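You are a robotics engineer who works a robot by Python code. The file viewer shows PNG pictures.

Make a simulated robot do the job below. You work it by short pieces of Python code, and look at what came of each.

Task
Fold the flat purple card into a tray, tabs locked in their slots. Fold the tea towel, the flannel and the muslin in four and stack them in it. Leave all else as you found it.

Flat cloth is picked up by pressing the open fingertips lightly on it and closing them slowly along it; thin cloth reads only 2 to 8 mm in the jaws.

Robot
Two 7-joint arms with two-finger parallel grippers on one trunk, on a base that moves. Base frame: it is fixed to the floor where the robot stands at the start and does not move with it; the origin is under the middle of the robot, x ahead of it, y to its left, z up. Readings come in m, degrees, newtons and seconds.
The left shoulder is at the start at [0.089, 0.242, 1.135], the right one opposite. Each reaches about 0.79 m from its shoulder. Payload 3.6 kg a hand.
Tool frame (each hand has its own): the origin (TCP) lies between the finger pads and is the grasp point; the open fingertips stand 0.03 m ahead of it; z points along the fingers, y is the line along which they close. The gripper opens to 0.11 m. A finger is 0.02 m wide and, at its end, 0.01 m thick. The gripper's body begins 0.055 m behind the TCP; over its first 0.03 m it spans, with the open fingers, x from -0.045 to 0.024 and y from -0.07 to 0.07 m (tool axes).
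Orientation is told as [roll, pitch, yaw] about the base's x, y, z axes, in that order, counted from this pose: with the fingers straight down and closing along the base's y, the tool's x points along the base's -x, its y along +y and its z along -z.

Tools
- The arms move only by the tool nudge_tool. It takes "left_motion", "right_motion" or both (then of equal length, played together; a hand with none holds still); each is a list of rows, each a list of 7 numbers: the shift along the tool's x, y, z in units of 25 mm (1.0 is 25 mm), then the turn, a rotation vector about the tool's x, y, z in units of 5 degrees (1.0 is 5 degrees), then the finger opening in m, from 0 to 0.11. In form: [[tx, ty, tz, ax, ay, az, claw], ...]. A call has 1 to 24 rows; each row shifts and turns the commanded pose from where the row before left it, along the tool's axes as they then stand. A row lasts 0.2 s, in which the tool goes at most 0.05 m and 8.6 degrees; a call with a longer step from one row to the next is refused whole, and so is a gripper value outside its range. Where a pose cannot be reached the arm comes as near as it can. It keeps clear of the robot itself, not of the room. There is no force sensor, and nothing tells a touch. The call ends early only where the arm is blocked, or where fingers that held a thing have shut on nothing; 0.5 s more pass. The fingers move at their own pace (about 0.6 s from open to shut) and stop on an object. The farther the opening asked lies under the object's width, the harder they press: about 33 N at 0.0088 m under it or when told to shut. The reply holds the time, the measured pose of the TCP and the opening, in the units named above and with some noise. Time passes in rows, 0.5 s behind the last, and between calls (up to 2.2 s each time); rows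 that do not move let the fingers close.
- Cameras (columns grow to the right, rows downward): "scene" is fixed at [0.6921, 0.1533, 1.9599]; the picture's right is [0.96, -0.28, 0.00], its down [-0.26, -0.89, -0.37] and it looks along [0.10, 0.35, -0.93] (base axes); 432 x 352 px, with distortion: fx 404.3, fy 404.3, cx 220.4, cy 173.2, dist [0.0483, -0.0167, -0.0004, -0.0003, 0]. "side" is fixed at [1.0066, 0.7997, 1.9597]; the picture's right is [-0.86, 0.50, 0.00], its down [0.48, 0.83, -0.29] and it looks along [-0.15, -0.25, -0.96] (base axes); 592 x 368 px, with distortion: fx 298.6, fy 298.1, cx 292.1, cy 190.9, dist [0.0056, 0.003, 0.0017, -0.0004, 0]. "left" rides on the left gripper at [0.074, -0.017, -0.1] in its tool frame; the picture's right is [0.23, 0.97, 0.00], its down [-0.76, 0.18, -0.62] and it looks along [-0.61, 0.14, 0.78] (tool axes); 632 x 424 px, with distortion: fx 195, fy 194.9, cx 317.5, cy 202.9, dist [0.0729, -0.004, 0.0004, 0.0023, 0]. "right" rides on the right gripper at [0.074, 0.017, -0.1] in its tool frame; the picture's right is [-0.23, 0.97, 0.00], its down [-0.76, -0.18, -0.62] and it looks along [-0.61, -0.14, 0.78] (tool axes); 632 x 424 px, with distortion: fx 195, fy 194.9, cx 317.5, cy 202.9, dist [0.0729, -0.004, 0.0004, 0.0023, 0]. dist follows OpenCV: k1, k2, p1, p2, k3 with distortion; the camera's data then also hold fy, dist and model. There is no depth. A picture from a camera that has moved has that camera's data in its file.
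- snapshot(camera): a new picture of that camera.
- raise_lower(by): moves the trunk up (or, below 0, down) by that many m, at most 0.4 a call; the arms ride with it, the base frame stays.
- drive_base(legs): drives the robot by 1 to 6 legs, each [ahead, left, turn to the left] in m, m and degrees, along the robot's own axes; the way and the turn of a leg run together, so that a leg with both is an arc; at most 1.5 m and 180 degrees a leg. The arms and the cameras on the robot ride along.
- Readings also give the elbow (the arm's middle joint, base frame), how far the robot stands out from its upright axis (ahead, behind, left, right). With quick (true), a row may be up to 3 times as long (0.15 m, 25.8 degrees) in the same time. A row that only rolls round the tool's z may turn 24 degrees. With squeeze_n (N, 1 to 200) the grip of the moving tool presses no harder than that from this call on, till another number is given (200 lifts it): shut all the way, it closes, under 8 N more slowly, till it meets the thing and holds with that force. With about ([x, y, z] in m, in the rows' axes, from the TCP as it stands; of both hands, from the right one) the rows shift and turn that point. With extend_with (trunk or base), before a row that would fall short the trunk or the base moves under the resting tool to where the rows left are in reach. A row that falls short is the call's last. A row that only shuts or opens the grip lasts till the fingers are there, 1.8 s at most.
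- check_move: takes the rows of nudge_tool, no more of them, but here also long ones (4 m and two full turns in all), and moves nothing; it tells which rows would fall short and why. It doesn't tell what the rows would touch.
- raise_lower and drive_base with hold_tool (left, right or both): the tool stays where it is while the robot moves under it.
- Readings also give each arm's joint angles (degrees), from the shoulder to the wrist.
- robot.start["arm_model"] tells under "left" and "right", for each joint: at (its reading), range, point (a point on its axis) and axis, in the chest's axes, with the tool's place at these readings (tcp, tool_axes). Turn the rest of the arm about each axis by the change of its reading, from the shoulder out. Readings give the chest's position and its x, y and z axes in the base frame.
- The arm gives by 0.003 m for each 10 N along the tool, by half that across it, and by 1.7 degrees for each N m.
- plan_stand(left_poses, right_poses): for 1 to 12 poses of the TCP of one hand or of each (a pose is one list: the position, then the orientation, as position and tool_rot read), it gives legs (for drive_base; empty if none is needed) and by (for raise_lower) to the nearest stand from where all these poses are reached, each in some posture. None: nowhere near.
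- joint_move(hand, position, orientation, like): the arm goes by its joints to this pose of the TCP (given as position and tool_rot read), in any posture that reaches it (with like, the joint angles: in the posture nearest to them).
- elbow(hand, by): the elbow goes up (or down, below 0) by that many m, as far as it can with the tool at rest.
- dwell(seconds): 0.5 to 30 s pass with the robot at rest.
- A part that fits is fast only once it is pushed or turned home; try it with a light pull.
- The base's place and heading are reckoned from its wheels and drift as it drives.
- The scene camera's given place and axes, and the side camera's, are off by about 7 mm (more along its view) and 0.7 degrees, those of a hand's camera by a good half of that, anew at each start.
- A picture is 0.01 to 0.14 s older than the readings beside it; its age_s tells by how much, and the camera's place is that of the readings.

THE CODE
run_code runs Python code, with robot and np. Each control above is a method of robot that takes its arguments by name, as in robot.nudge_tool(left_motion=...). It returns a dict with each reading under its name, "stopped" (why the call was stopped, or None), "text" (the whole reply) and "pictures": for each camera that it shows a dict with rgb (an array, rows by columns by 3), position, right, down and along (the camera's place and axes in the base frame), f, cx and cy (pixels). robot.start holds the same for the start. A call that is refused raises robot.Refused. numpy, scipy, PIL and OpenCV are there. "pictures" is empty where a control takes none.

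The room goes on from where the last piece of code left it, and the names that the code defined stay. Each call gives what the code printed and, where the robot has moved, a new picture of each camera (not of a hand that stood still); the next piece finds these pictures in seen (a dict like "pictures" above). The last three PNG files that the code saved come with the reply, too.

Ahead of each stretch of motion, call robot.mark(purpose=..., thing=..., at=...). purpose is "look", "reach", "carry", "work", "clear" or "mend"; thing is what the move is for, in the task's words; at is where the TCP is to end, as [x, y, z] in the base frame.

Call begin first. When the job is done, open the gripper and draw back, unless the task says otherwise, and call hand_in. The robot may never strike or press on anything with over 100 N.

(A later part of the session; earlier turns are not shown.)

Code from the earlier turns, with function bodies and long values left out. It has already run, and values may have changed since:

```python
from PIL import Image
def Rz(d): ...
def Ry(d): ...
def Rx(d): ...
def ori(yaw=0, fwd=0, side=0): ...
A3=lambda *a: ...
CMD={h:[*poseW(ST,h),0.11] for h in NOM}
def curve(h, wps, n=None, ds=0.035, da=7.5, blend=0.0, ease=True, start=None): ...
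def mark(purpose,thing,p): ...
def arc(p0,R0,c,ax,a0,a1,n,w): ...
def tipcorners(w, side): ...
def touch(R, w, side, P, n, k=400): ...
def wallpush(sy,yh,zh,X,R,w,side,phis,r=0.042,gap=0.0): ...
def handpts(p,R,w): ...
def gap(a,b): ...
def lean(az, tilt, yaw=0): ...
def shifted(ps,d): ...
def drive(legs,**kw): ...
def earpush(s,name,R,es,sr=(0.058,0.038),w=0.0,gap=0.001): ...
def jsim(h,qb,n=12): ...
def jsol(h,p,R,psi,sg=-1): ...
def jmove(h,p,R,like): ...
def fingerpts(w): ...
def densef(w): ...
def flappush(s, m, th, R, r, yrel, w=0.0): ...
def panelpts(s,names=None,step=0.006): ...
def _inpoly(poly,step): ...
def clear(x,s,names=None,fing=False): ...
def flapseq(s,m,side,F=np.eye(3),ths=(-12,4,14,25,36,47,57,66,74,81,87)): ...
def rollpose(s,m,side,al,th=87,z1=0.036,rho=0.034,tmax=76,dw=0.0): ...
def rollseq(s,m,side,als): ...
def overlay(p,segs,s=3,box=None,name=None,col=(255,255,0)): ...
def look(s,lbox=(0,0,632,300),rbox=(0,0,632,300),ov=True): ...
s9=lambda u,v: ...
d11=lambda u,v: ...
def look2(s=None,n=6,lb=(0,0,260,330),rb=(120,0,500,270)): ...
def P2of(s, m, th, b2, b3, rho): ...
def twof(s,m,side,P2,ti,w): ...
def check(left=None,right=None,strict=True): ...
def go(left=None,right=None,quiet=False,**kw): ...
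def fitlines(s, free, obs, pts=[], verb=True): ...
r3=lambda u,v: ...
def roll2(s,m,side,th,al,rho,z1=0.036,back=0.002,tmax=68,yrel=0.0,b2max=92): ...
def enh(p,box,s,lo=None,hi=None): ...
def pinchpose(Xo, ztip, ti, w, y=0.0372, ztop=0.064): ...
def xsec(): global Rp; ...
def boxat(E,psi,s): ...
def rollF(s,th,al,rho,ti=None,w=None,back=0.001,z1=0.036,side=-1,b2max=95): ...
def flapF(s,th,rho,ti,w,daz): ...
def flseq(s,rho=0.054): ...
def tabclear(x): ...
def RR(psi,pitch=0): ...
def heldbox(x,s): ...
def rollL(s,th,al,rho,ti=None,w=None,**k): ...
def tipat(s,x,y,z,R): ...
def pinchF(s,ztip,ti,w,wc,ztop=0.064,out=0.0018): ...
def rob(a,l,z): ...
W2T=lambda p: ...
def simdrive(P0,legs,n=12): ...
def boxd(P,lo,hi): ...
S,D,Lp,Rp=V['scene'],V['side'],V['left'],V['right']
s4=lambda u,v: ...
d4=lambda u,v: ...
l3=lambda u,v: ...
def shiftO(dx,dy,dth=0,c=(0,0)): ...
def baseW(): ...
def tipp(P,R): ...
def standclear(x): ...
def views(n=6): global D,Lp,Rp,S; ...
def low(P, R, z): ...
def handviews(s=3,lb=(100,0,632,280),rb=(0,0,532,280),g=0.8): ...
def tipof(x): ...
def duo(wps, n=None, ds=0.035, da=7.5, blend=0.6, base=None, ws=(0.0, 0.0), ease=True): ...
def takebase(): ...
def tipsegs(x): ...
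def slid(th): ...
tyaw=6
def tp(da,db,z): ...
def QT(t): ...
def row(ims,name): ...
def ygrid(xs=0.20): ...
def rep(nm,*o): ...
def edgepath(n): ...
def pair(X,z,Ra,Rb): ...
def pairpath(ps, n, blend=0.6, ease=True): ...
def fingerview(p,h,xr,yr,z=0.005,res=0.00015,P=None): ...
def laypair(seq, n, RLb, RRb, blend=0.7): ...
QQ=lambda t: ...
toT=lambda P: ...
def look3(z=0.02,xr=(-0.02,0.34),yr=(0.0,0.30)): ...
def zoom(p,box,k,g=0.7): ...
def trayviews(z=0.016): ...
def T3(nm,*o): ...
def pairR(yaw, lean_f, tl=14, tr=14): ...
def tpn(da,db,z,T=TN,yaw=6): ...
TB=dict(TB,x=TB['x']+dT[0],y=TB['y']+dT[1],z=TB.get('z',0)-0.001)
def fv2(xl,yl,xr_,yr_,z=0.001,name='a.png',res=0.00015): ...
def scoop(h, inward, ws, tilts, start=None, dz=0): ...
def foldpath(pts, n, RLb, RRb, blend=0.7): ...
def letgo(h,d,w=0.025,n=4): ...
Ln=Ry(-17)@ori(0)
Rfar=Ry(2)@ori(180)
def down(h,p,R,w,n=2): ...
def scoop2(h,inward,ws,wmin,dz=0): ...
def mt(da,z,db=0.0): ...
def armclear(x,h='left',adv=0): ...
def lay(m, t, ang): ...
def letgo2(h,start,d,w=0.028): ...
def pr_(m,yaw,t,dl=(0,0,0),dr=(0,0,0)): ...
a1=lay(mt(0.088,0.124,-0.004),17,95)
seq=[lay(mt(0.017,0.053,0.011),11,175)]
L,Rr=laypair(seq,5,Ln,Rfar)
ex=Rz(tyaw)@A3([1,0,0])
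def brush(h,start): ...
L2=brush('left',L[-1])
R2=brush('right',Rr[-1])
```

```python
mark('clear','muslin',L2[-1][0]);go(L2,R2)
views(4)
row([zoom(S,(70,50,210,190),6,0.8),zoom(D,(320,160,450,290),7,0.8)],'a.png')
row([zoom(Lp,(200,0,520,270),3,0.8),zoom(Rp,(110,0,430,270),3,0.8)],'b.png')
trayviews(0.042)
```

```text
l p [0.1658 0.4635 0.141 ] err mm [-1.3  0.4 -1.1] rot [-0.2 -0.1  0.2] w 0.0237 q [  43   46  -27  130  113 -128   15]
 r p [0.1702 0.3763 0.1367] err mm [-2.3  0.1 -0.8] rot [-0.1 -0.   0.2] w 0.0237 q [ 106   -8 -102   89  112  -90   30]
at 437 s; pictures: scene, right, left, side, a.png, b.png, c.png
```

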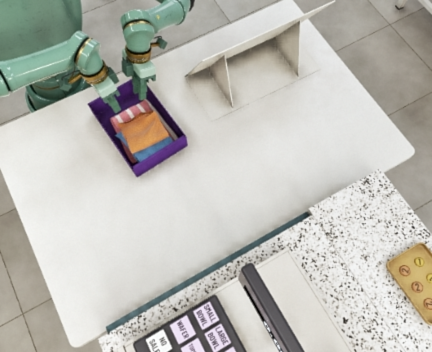

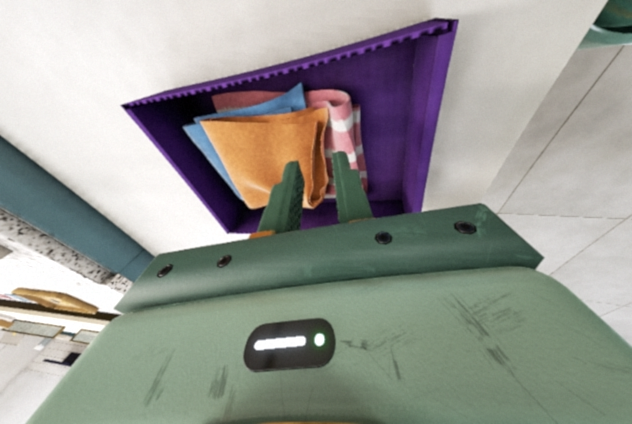

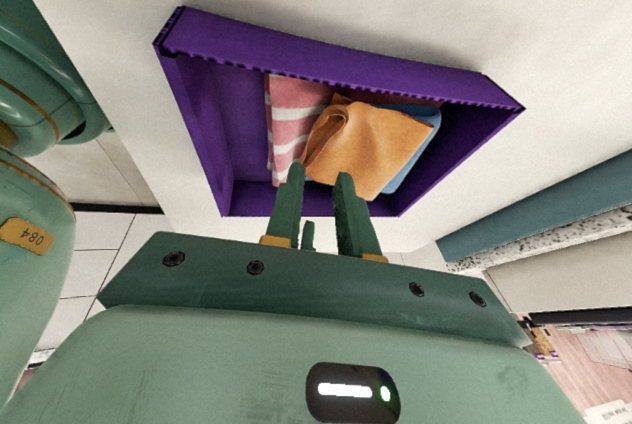

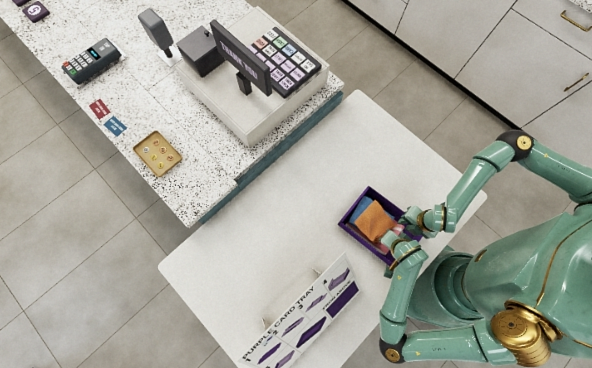

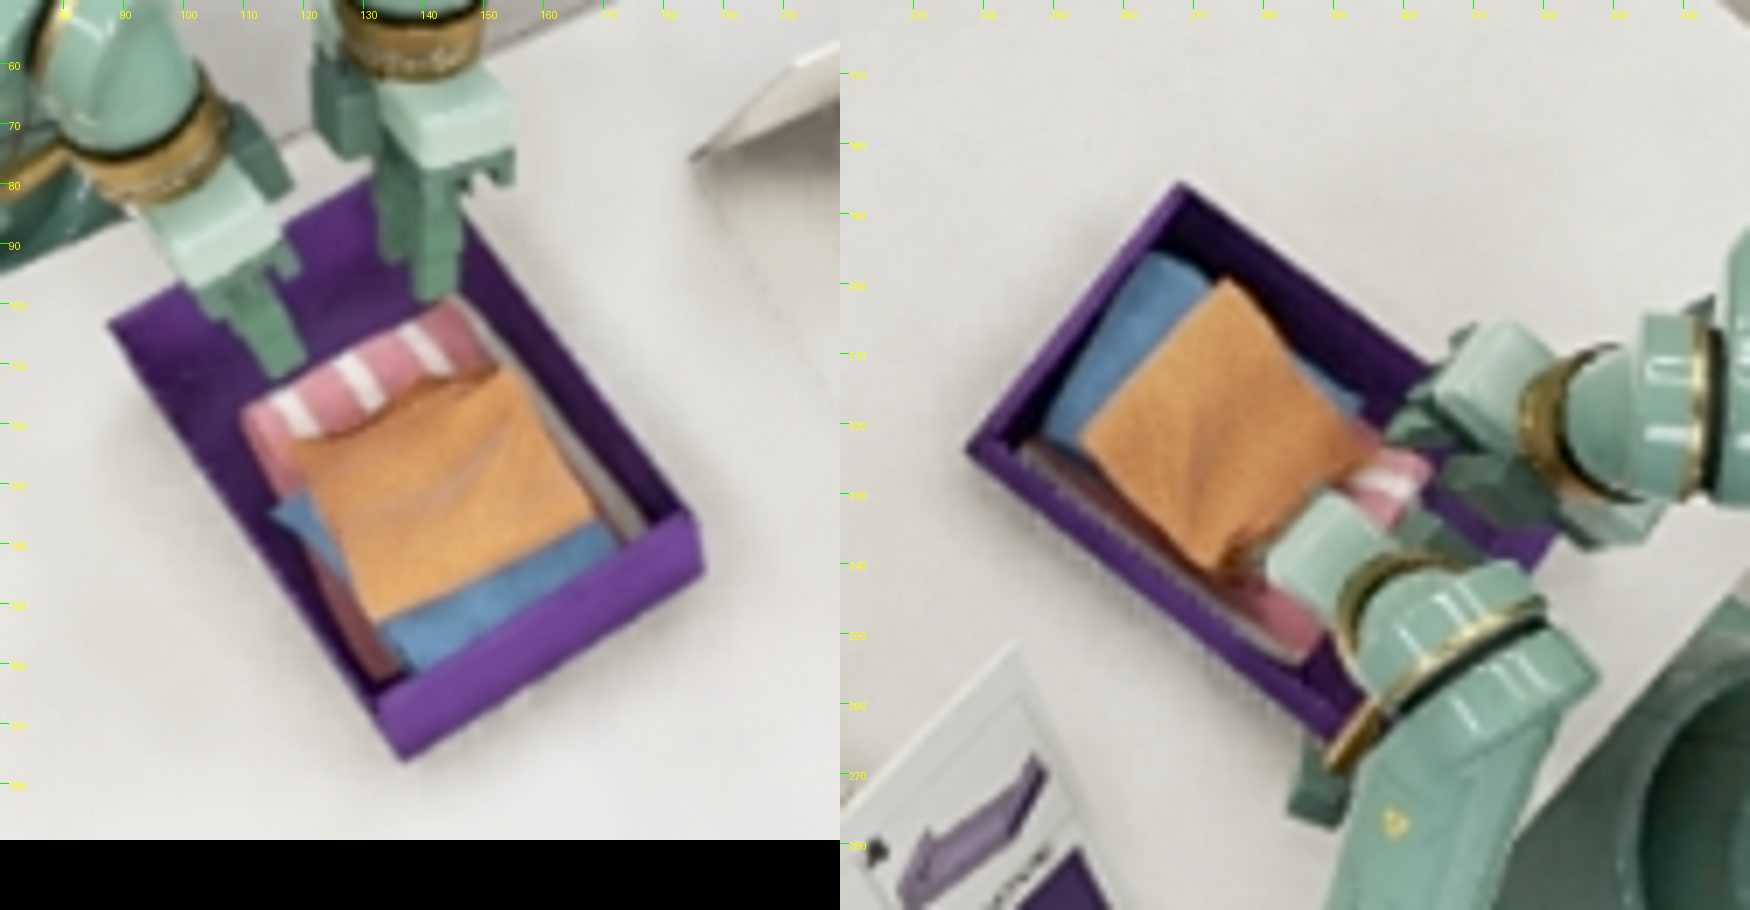

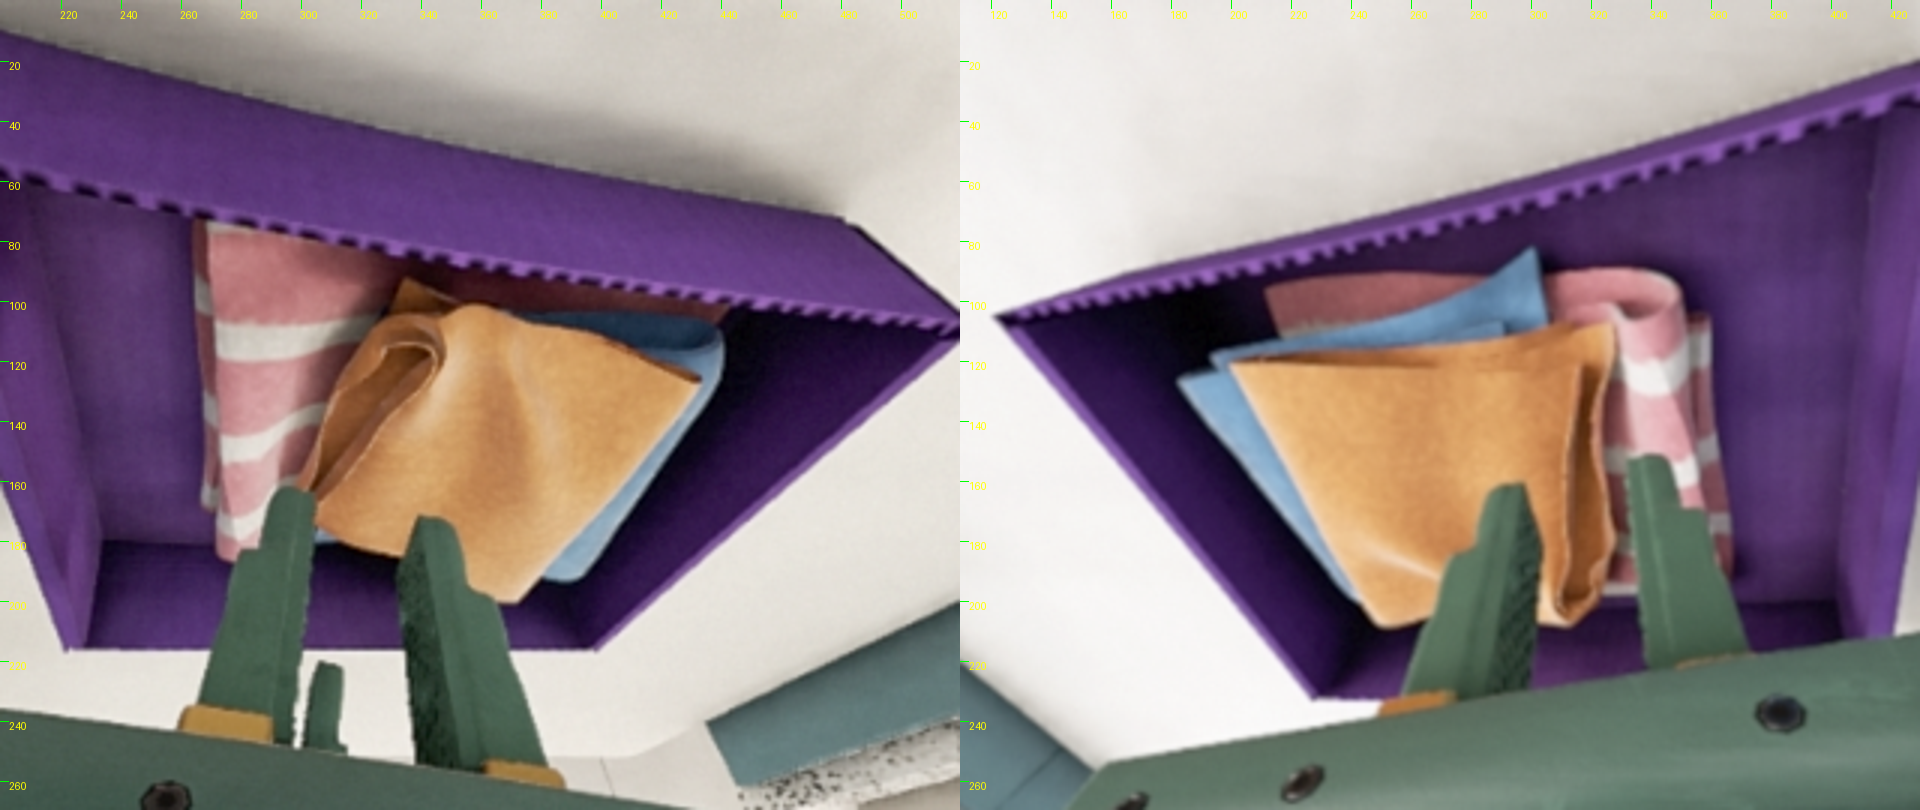

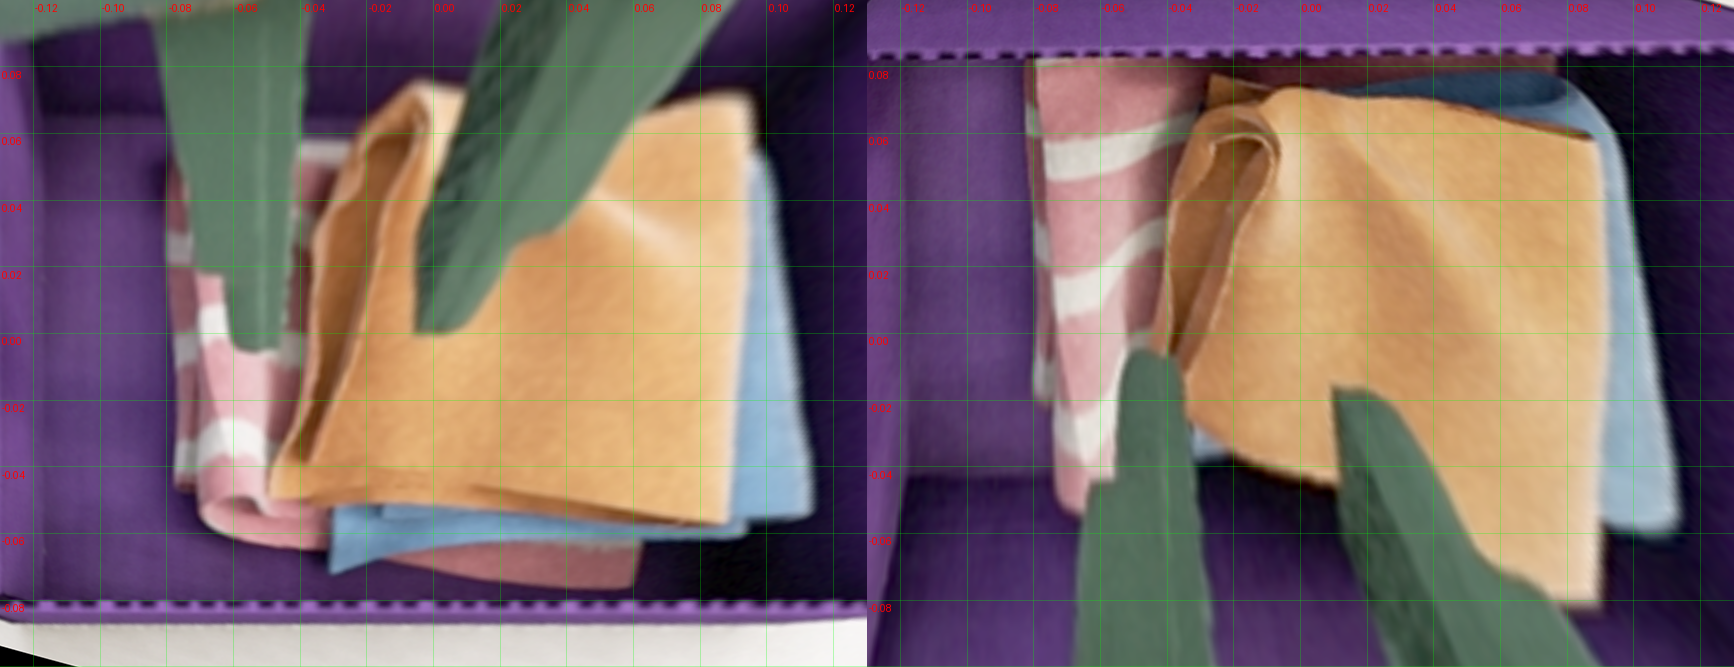

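```python
T3('tube end top',(Lp,(345,117)),(Rp,(310,207)))
T3('tube end top S',(Lp,(345,117)),(S,(152,111)))
T3('far right fold',(Lp,(371,200)),(Rp,(200,121)))
T3('far right fold D',(Rp,(200,121)),(D,(374,199)))
T3('far left fold',(Lp,(433,126)),(Rp,(250,208)))
T3('far left fold D',(Rp,(250,208)),(D,(353,222)))
T3('near right corner S',(Rp,(326,108)),(S,(116,122)))
T3('bottom near left',(Lp,(335,93)),(S,(150,112)))
T3('blue far right',(Lp,(389,193)),(Rp,(182,126)))
T3('tray FR',(Lp,(399,216)),(Rp,(122,105)))
T3('tray NR',(Lp,(222,216)),(Rp,(457,21)))
row([zoom(Lp,(290,80,450,210),6,0.9),zoom(Rp,(180,90,340,220),6,0.9)],'b.png')
```

```text
tube end top [-0.01   0.063  0.051] [0.0034 0.0034]
tube end top S [-0.01   0.061  0.045] [0.0017 0.0017]
far right fold [ 0.073 -0.06   0.056] [0.0006 0.0006]
far right fold D [ 0.082 -0.06   0.049] [0.002 0.002]
far left fold [0.083 0.063 0.049] [0.0019 0.0019]
far left fold D [0.089 0.064 0.047] [0.0024 0.0024]
near right corner S [-0.047 -0.047  0.034] [0.0003 0.0003]
bottom near left [-0.021  0.063  0.021] [0.0041 0.0041]
blue far right [ 0.106 -0.056  0.045] [0.0017 0.0017]
tray FR [ 0.131 -0.085  0.068] [0.0008 0.0008]
tray NR [-0.133 -0.085  0.069] [0.001 0.001]
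at 437 s; pictures: b.png
```

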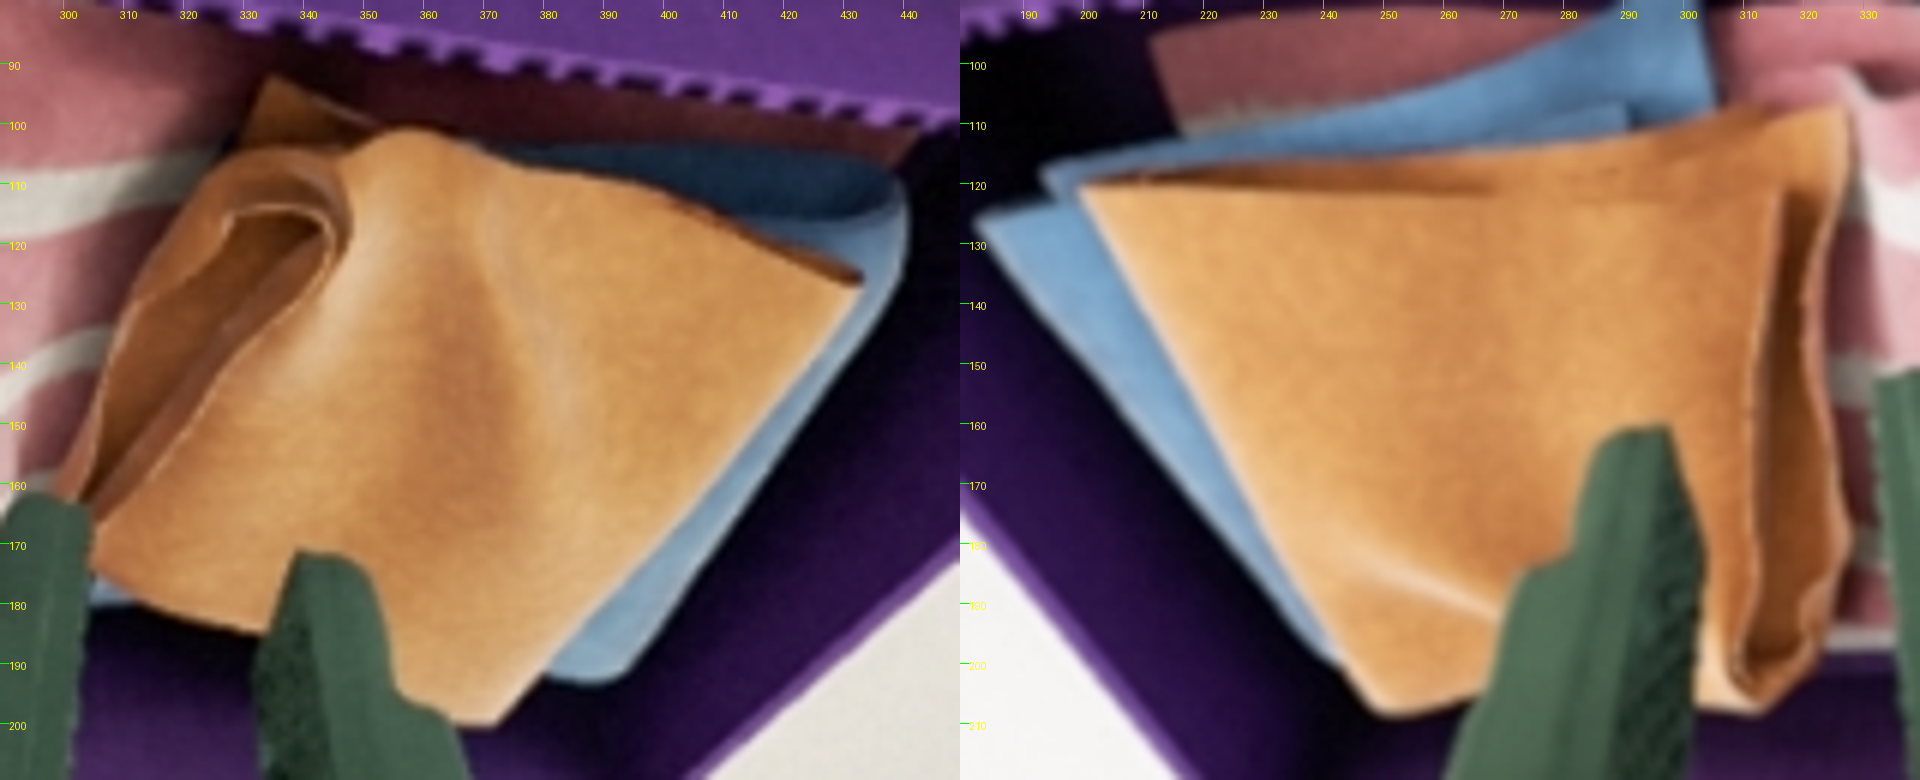

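```python
RLs=Rz(-84)@Rx(1)@Ln
p1=tipp(tp(0.015,0.048,0.031),RLs)
L=curve('left',[(tipp(tp(0.015,0.049,0.075),RLs),RLs,0.012),(p1+A3([0,0,0.004]),RLs,0.012)],n=7,blend=0.5)+[[p1,RLs,0.012]]
L+=scoop('left',ex,[0.019,0.026,0.032,0.032],[0]*4,start=L[-1])
RRe=Ry(-15)@ori(80)
Rr=curve('right',[(CMD['right'][0]+A3([-0.005,-0.05,0.04]),CMD['right'][1],0.04),(tipp((0.16,0.10,0.2),RRe),RRe,0.08)],n=len(L),blend=0.6)
print([clear(a,TB,fing=True)[0] for a in L],[standclear(a) for a in L],[round(float(gap(a,b)),3) for a,b in zip(L,Rr)])
check(L,Rr)
mark('work','muslin',L[-1][0]);go(L,Rr)
views(3)
row([zoom(S,(70,50,210,190),6,0.8),zoom(Lp,(180,60,480,270),3,0.9)],'a.png')
```

```text
[0.049, 0.043, 0.038, 0.035, 0.031, 0.026, 0.024, 0.022, 0.022, 0.022, 0.022, 0.022] [np.float64(0.052), np.float64(0.041), np.float64(0.033), np.float64(0.037), np.float64(0.035), np.float64(0.037), np.float64(0.039), np.float64(0.04), np.float64(0.039), np.float64(0.038), np.float64(0.038), np.float64(0.038)] [0.035, 0.062, 0.09, 0.124, 0.158, 0.189, 0.219, 0.248, 0.274, 0.299, 0.323, 0.336]
check 12 every row is in reach
 l p [0.2183 0.4664 0.0596] err mm [-0.3 -0.5  0.1] rot [-0.2 -0.1  0.3] w 0.0321 q [  41   35  -28  107  106 -128    1]
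 r p [0.1514 0.0992 0.2284] err mm [-0.9 -0.8 -0.6] rot [ 0.1 -0.2  0.4] w 0.0807 q [ 126   44 -105  135  118  -95   39]
at 440 s; pictures: scene, right, left, side, a.png
```

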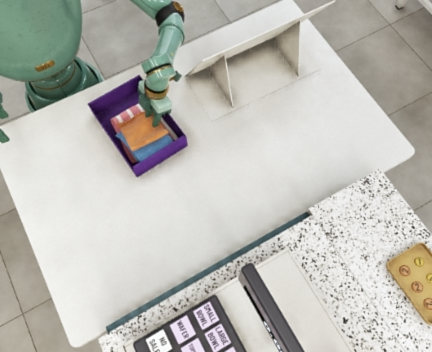

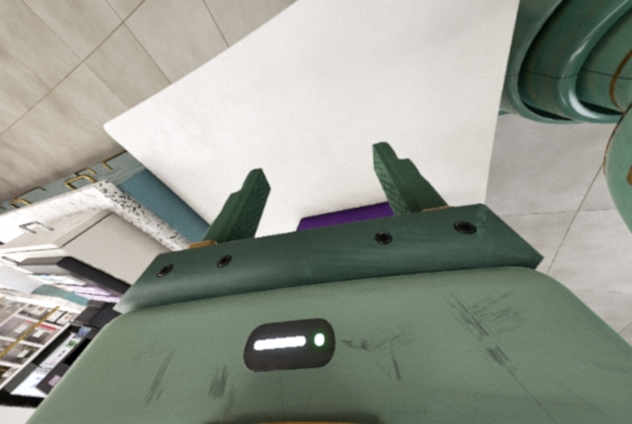

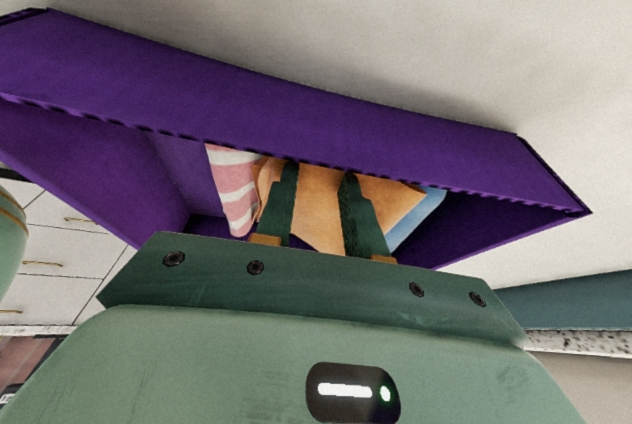

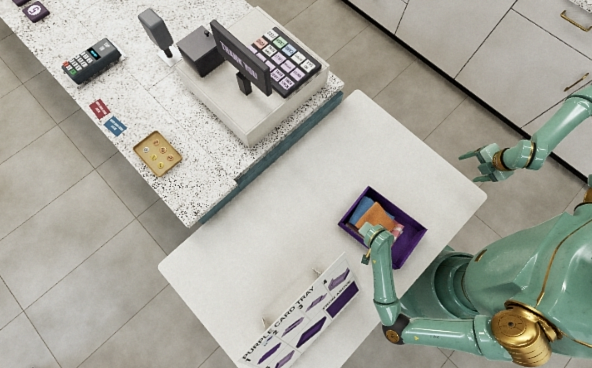

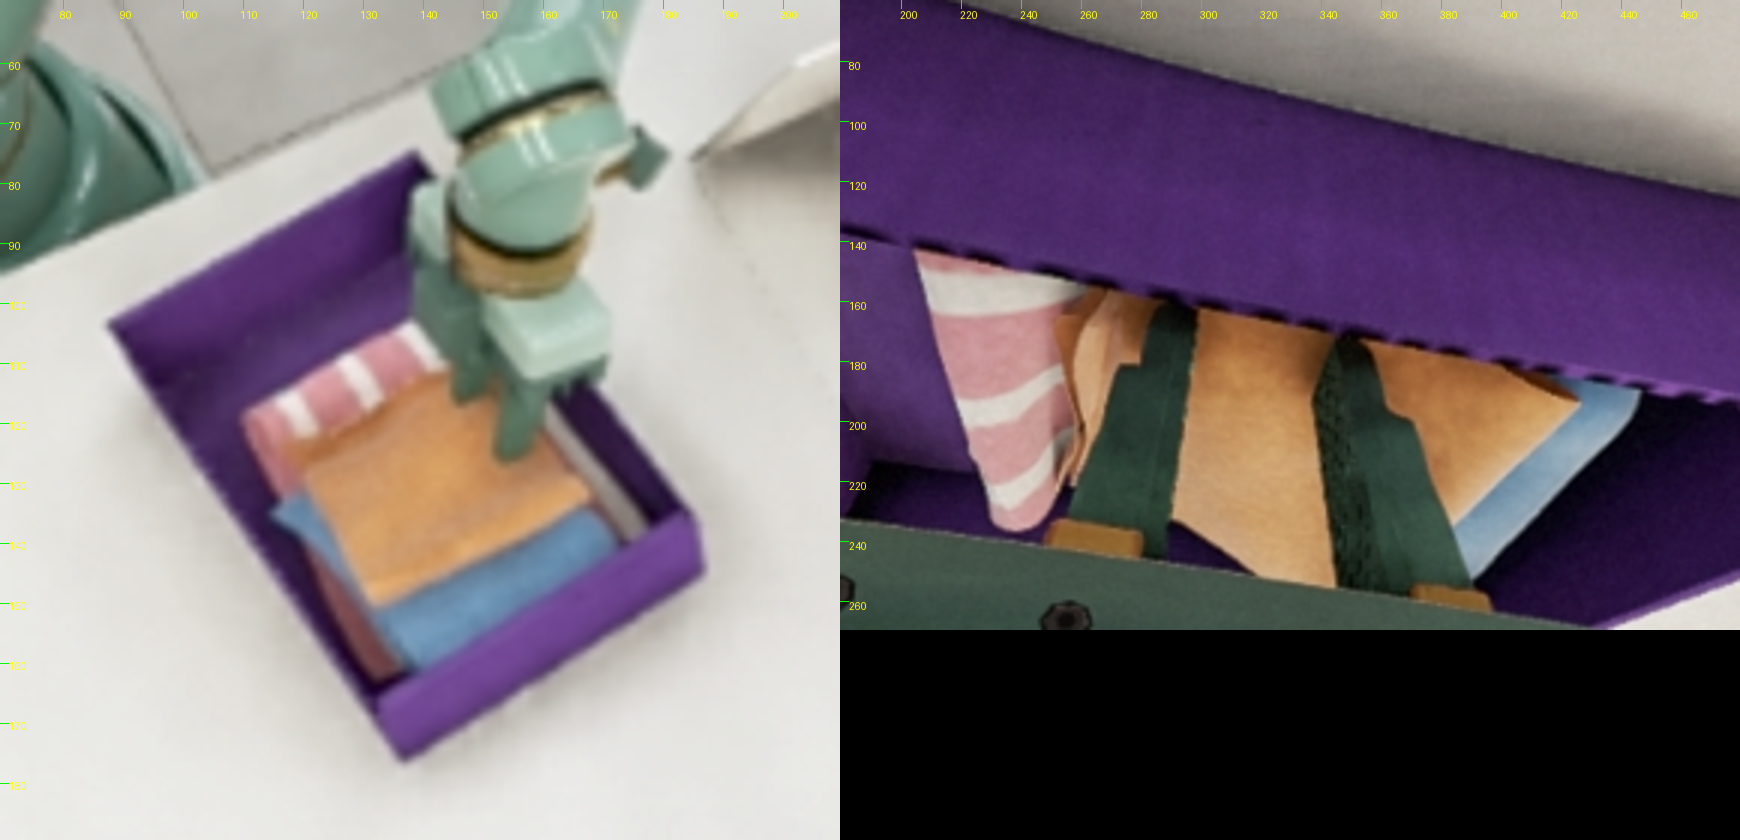

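```python
p,R,w=CMD['left']
RLm=Rz(-84)@Rx(8)@Ln
L=curve('left',[(p+A3([0,0,0.045]),R,0.034),(tipp(tp(-0.01,0.03,0.15),RLm),RLm,0.07)],n=6,blend=0.4)
print([clear(a,TB,fing=True)[0] for a in L],[standclear(a) for a in L])
mark('clear','muslin',L[-1][0]);go(L)
views(6)
row([zoom(S,(70,50,210,190),6,0.8),zoom(D,(320,160,450,290),7,0.8)],'a.png')
row([zoom(Lp,(150,0,500,250),5,0.7)],'b.png')
```

```text
[0.026, 0.033, 0.044, 0.061, 0.081, 0.091] [np.float64(0.037), np.float64(0.038), np.float64(0.038), np.float64(0.044), np.float64(0.057), np.float64(0.065)]
 l p [0.2007 0.4477 0.1776] err mm [-1.3  0.6 -0.8] rot [0.  0.1 0.3] w 0.0699 q [  58   43  -35  121  122 -132   20]
at 442 s; pictures: scene, left, side, a.png, b.png
```

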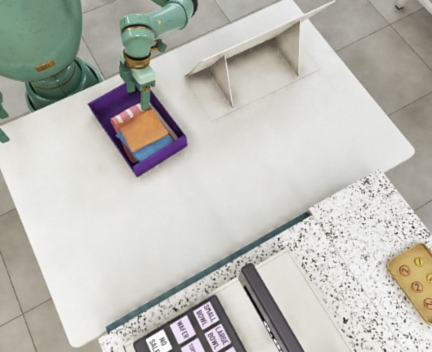

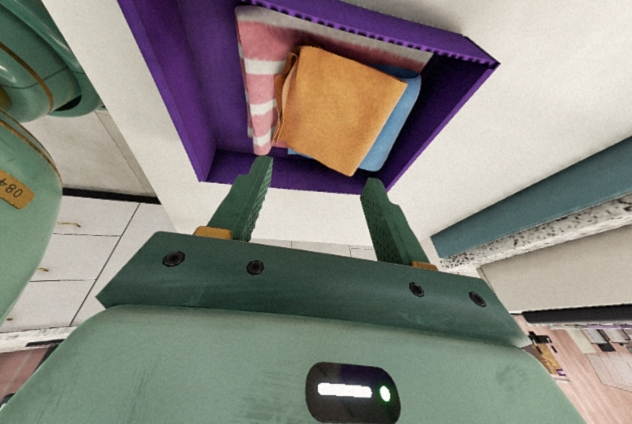

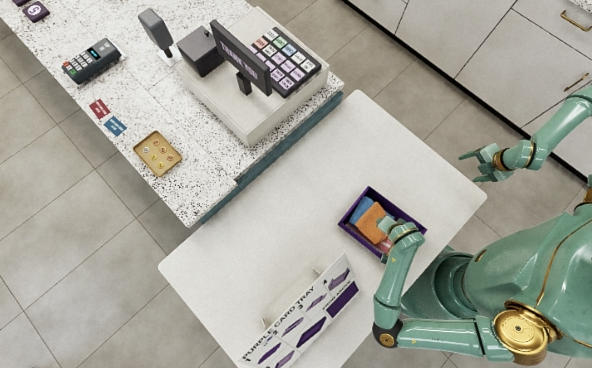

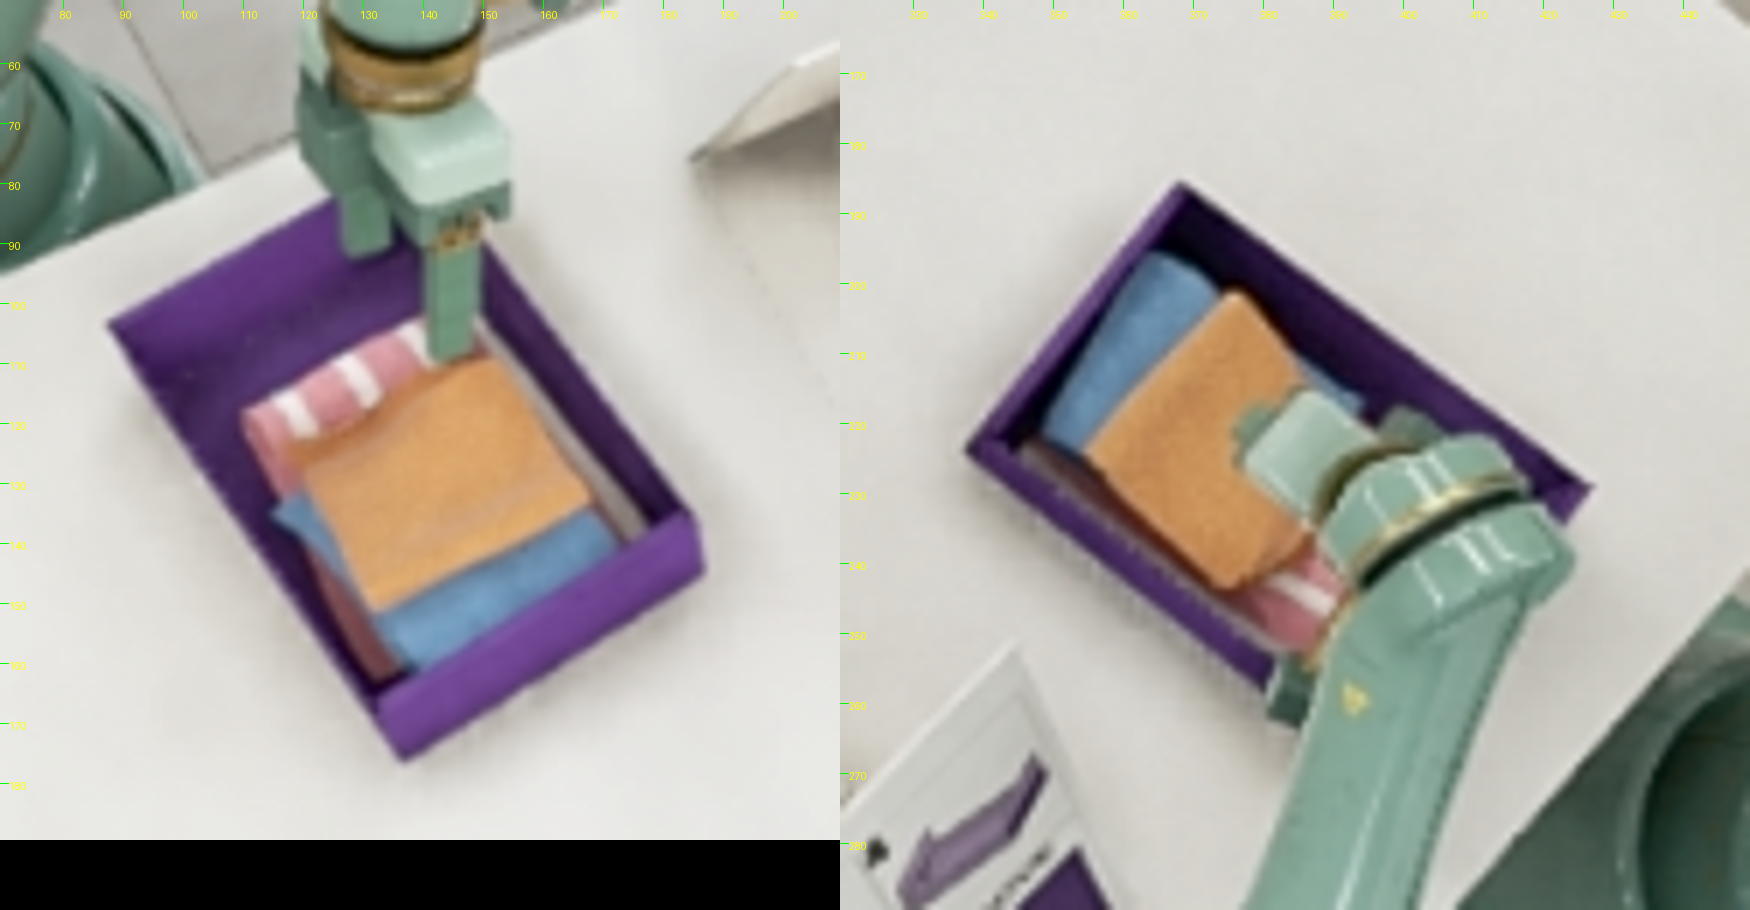

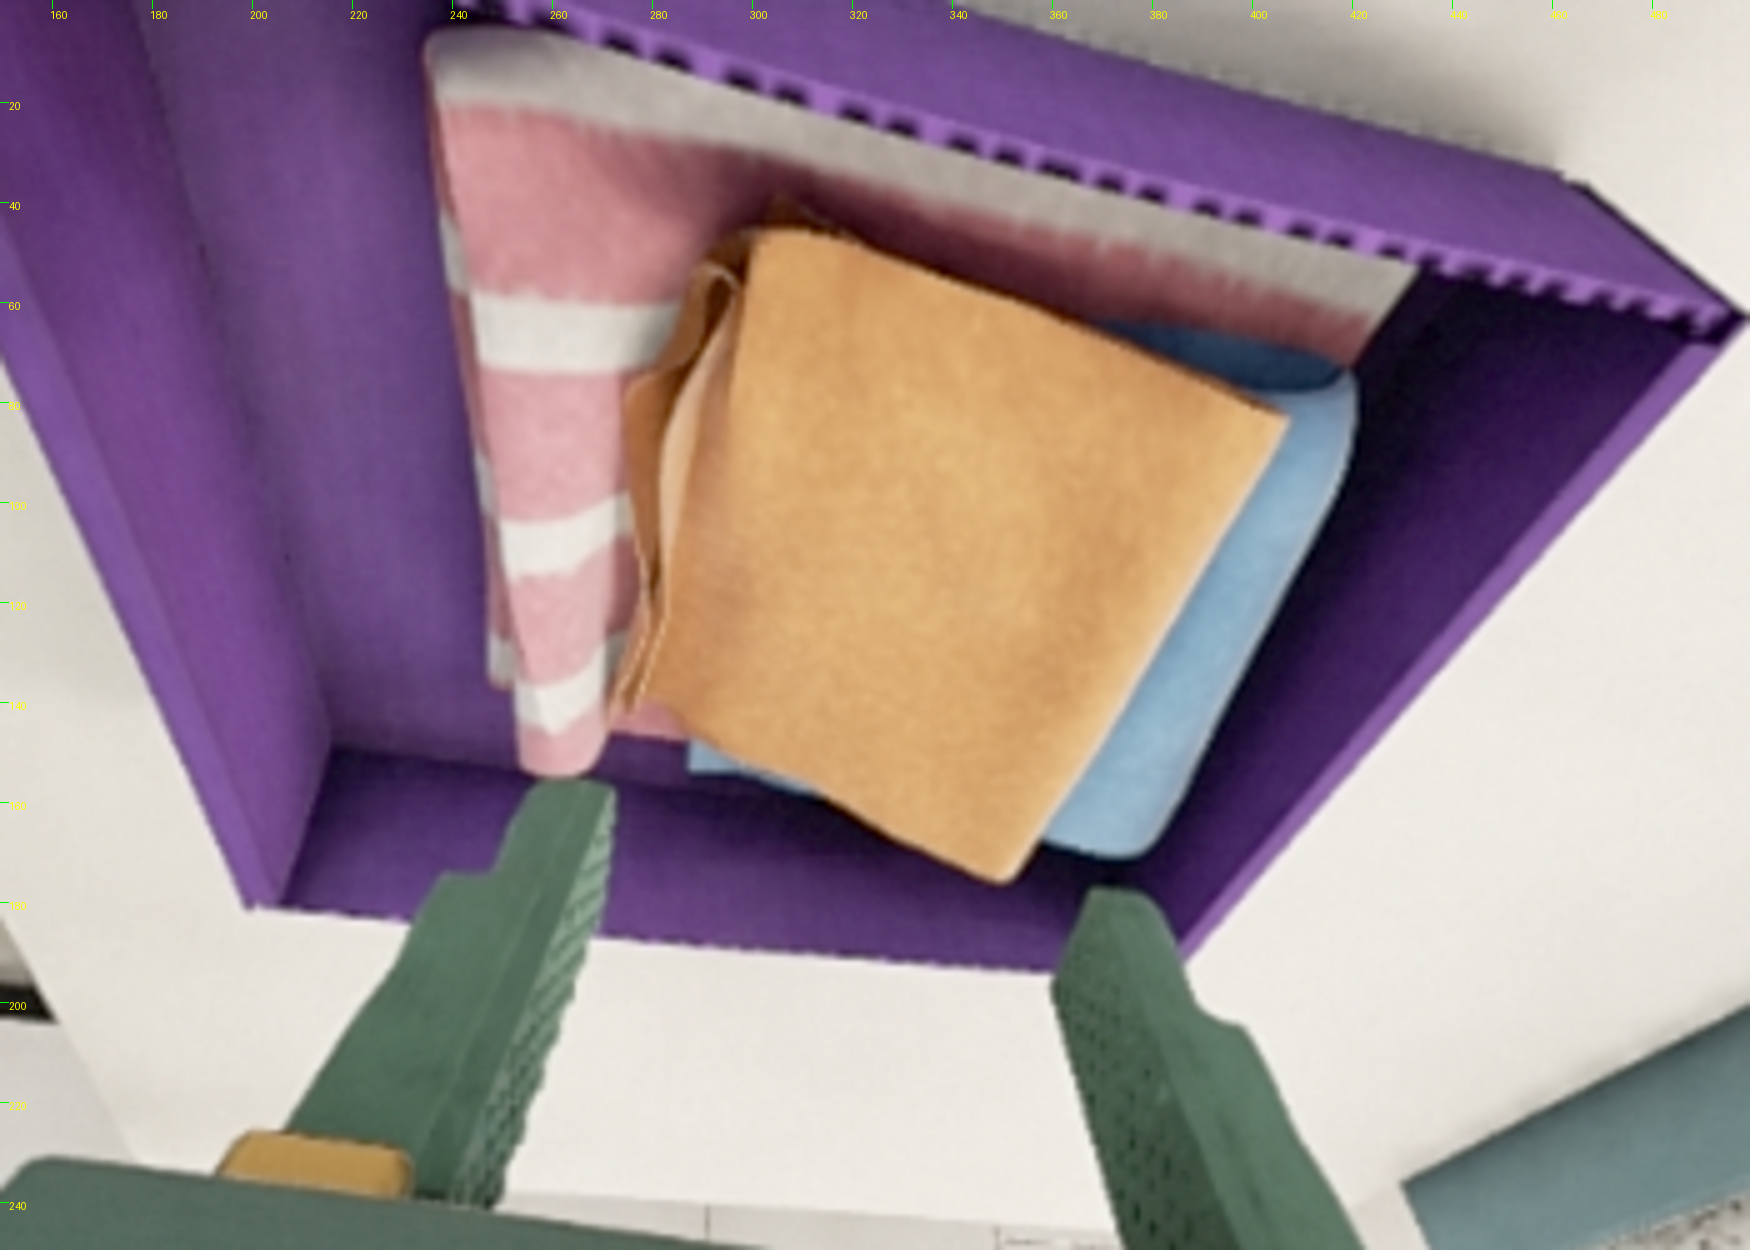

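```python
RLe=Rz(-84)@Rx(10)@Ln
L=curve('left',[(tipp((0.145,0.42,0.26),RLe),RLe,0.08)],n=5)
check(L)
mark('clear','purple card tray',L[-1][0]);go(L)
views(6)
s0=robot.start['pictures']
row([Image.fromarray(s0['scene']['rgb']).resize((864,704),Image.BICUBIC),Image.fromarray(S['rgb']).resize((864,704),Image.BICUBIC)],'a.png')
row([Image.fromarray(s0['side']['rgb']).resize((947,589),Image.BICUBIC),Image.fromarray(D['rgb']).resize((947,589),Image.BICUBIC)],'b.png')
row([zoom(S,(70,50,210,190),6,0.8),zoom(D,(320,160,450,290),7,0.8)],'c.png')
```

```text
check 5 every row is in reach
 l p [0.1384 0.4284 0.2881] err mm [-0.7  0.2 -0.2] rot [-0.1  0.   0.3] w 0.0789 q [  84   49  -44  131  144 -131   40]
at 443 s; pictures: scene, left, side, a.png, b.png, c.png
```

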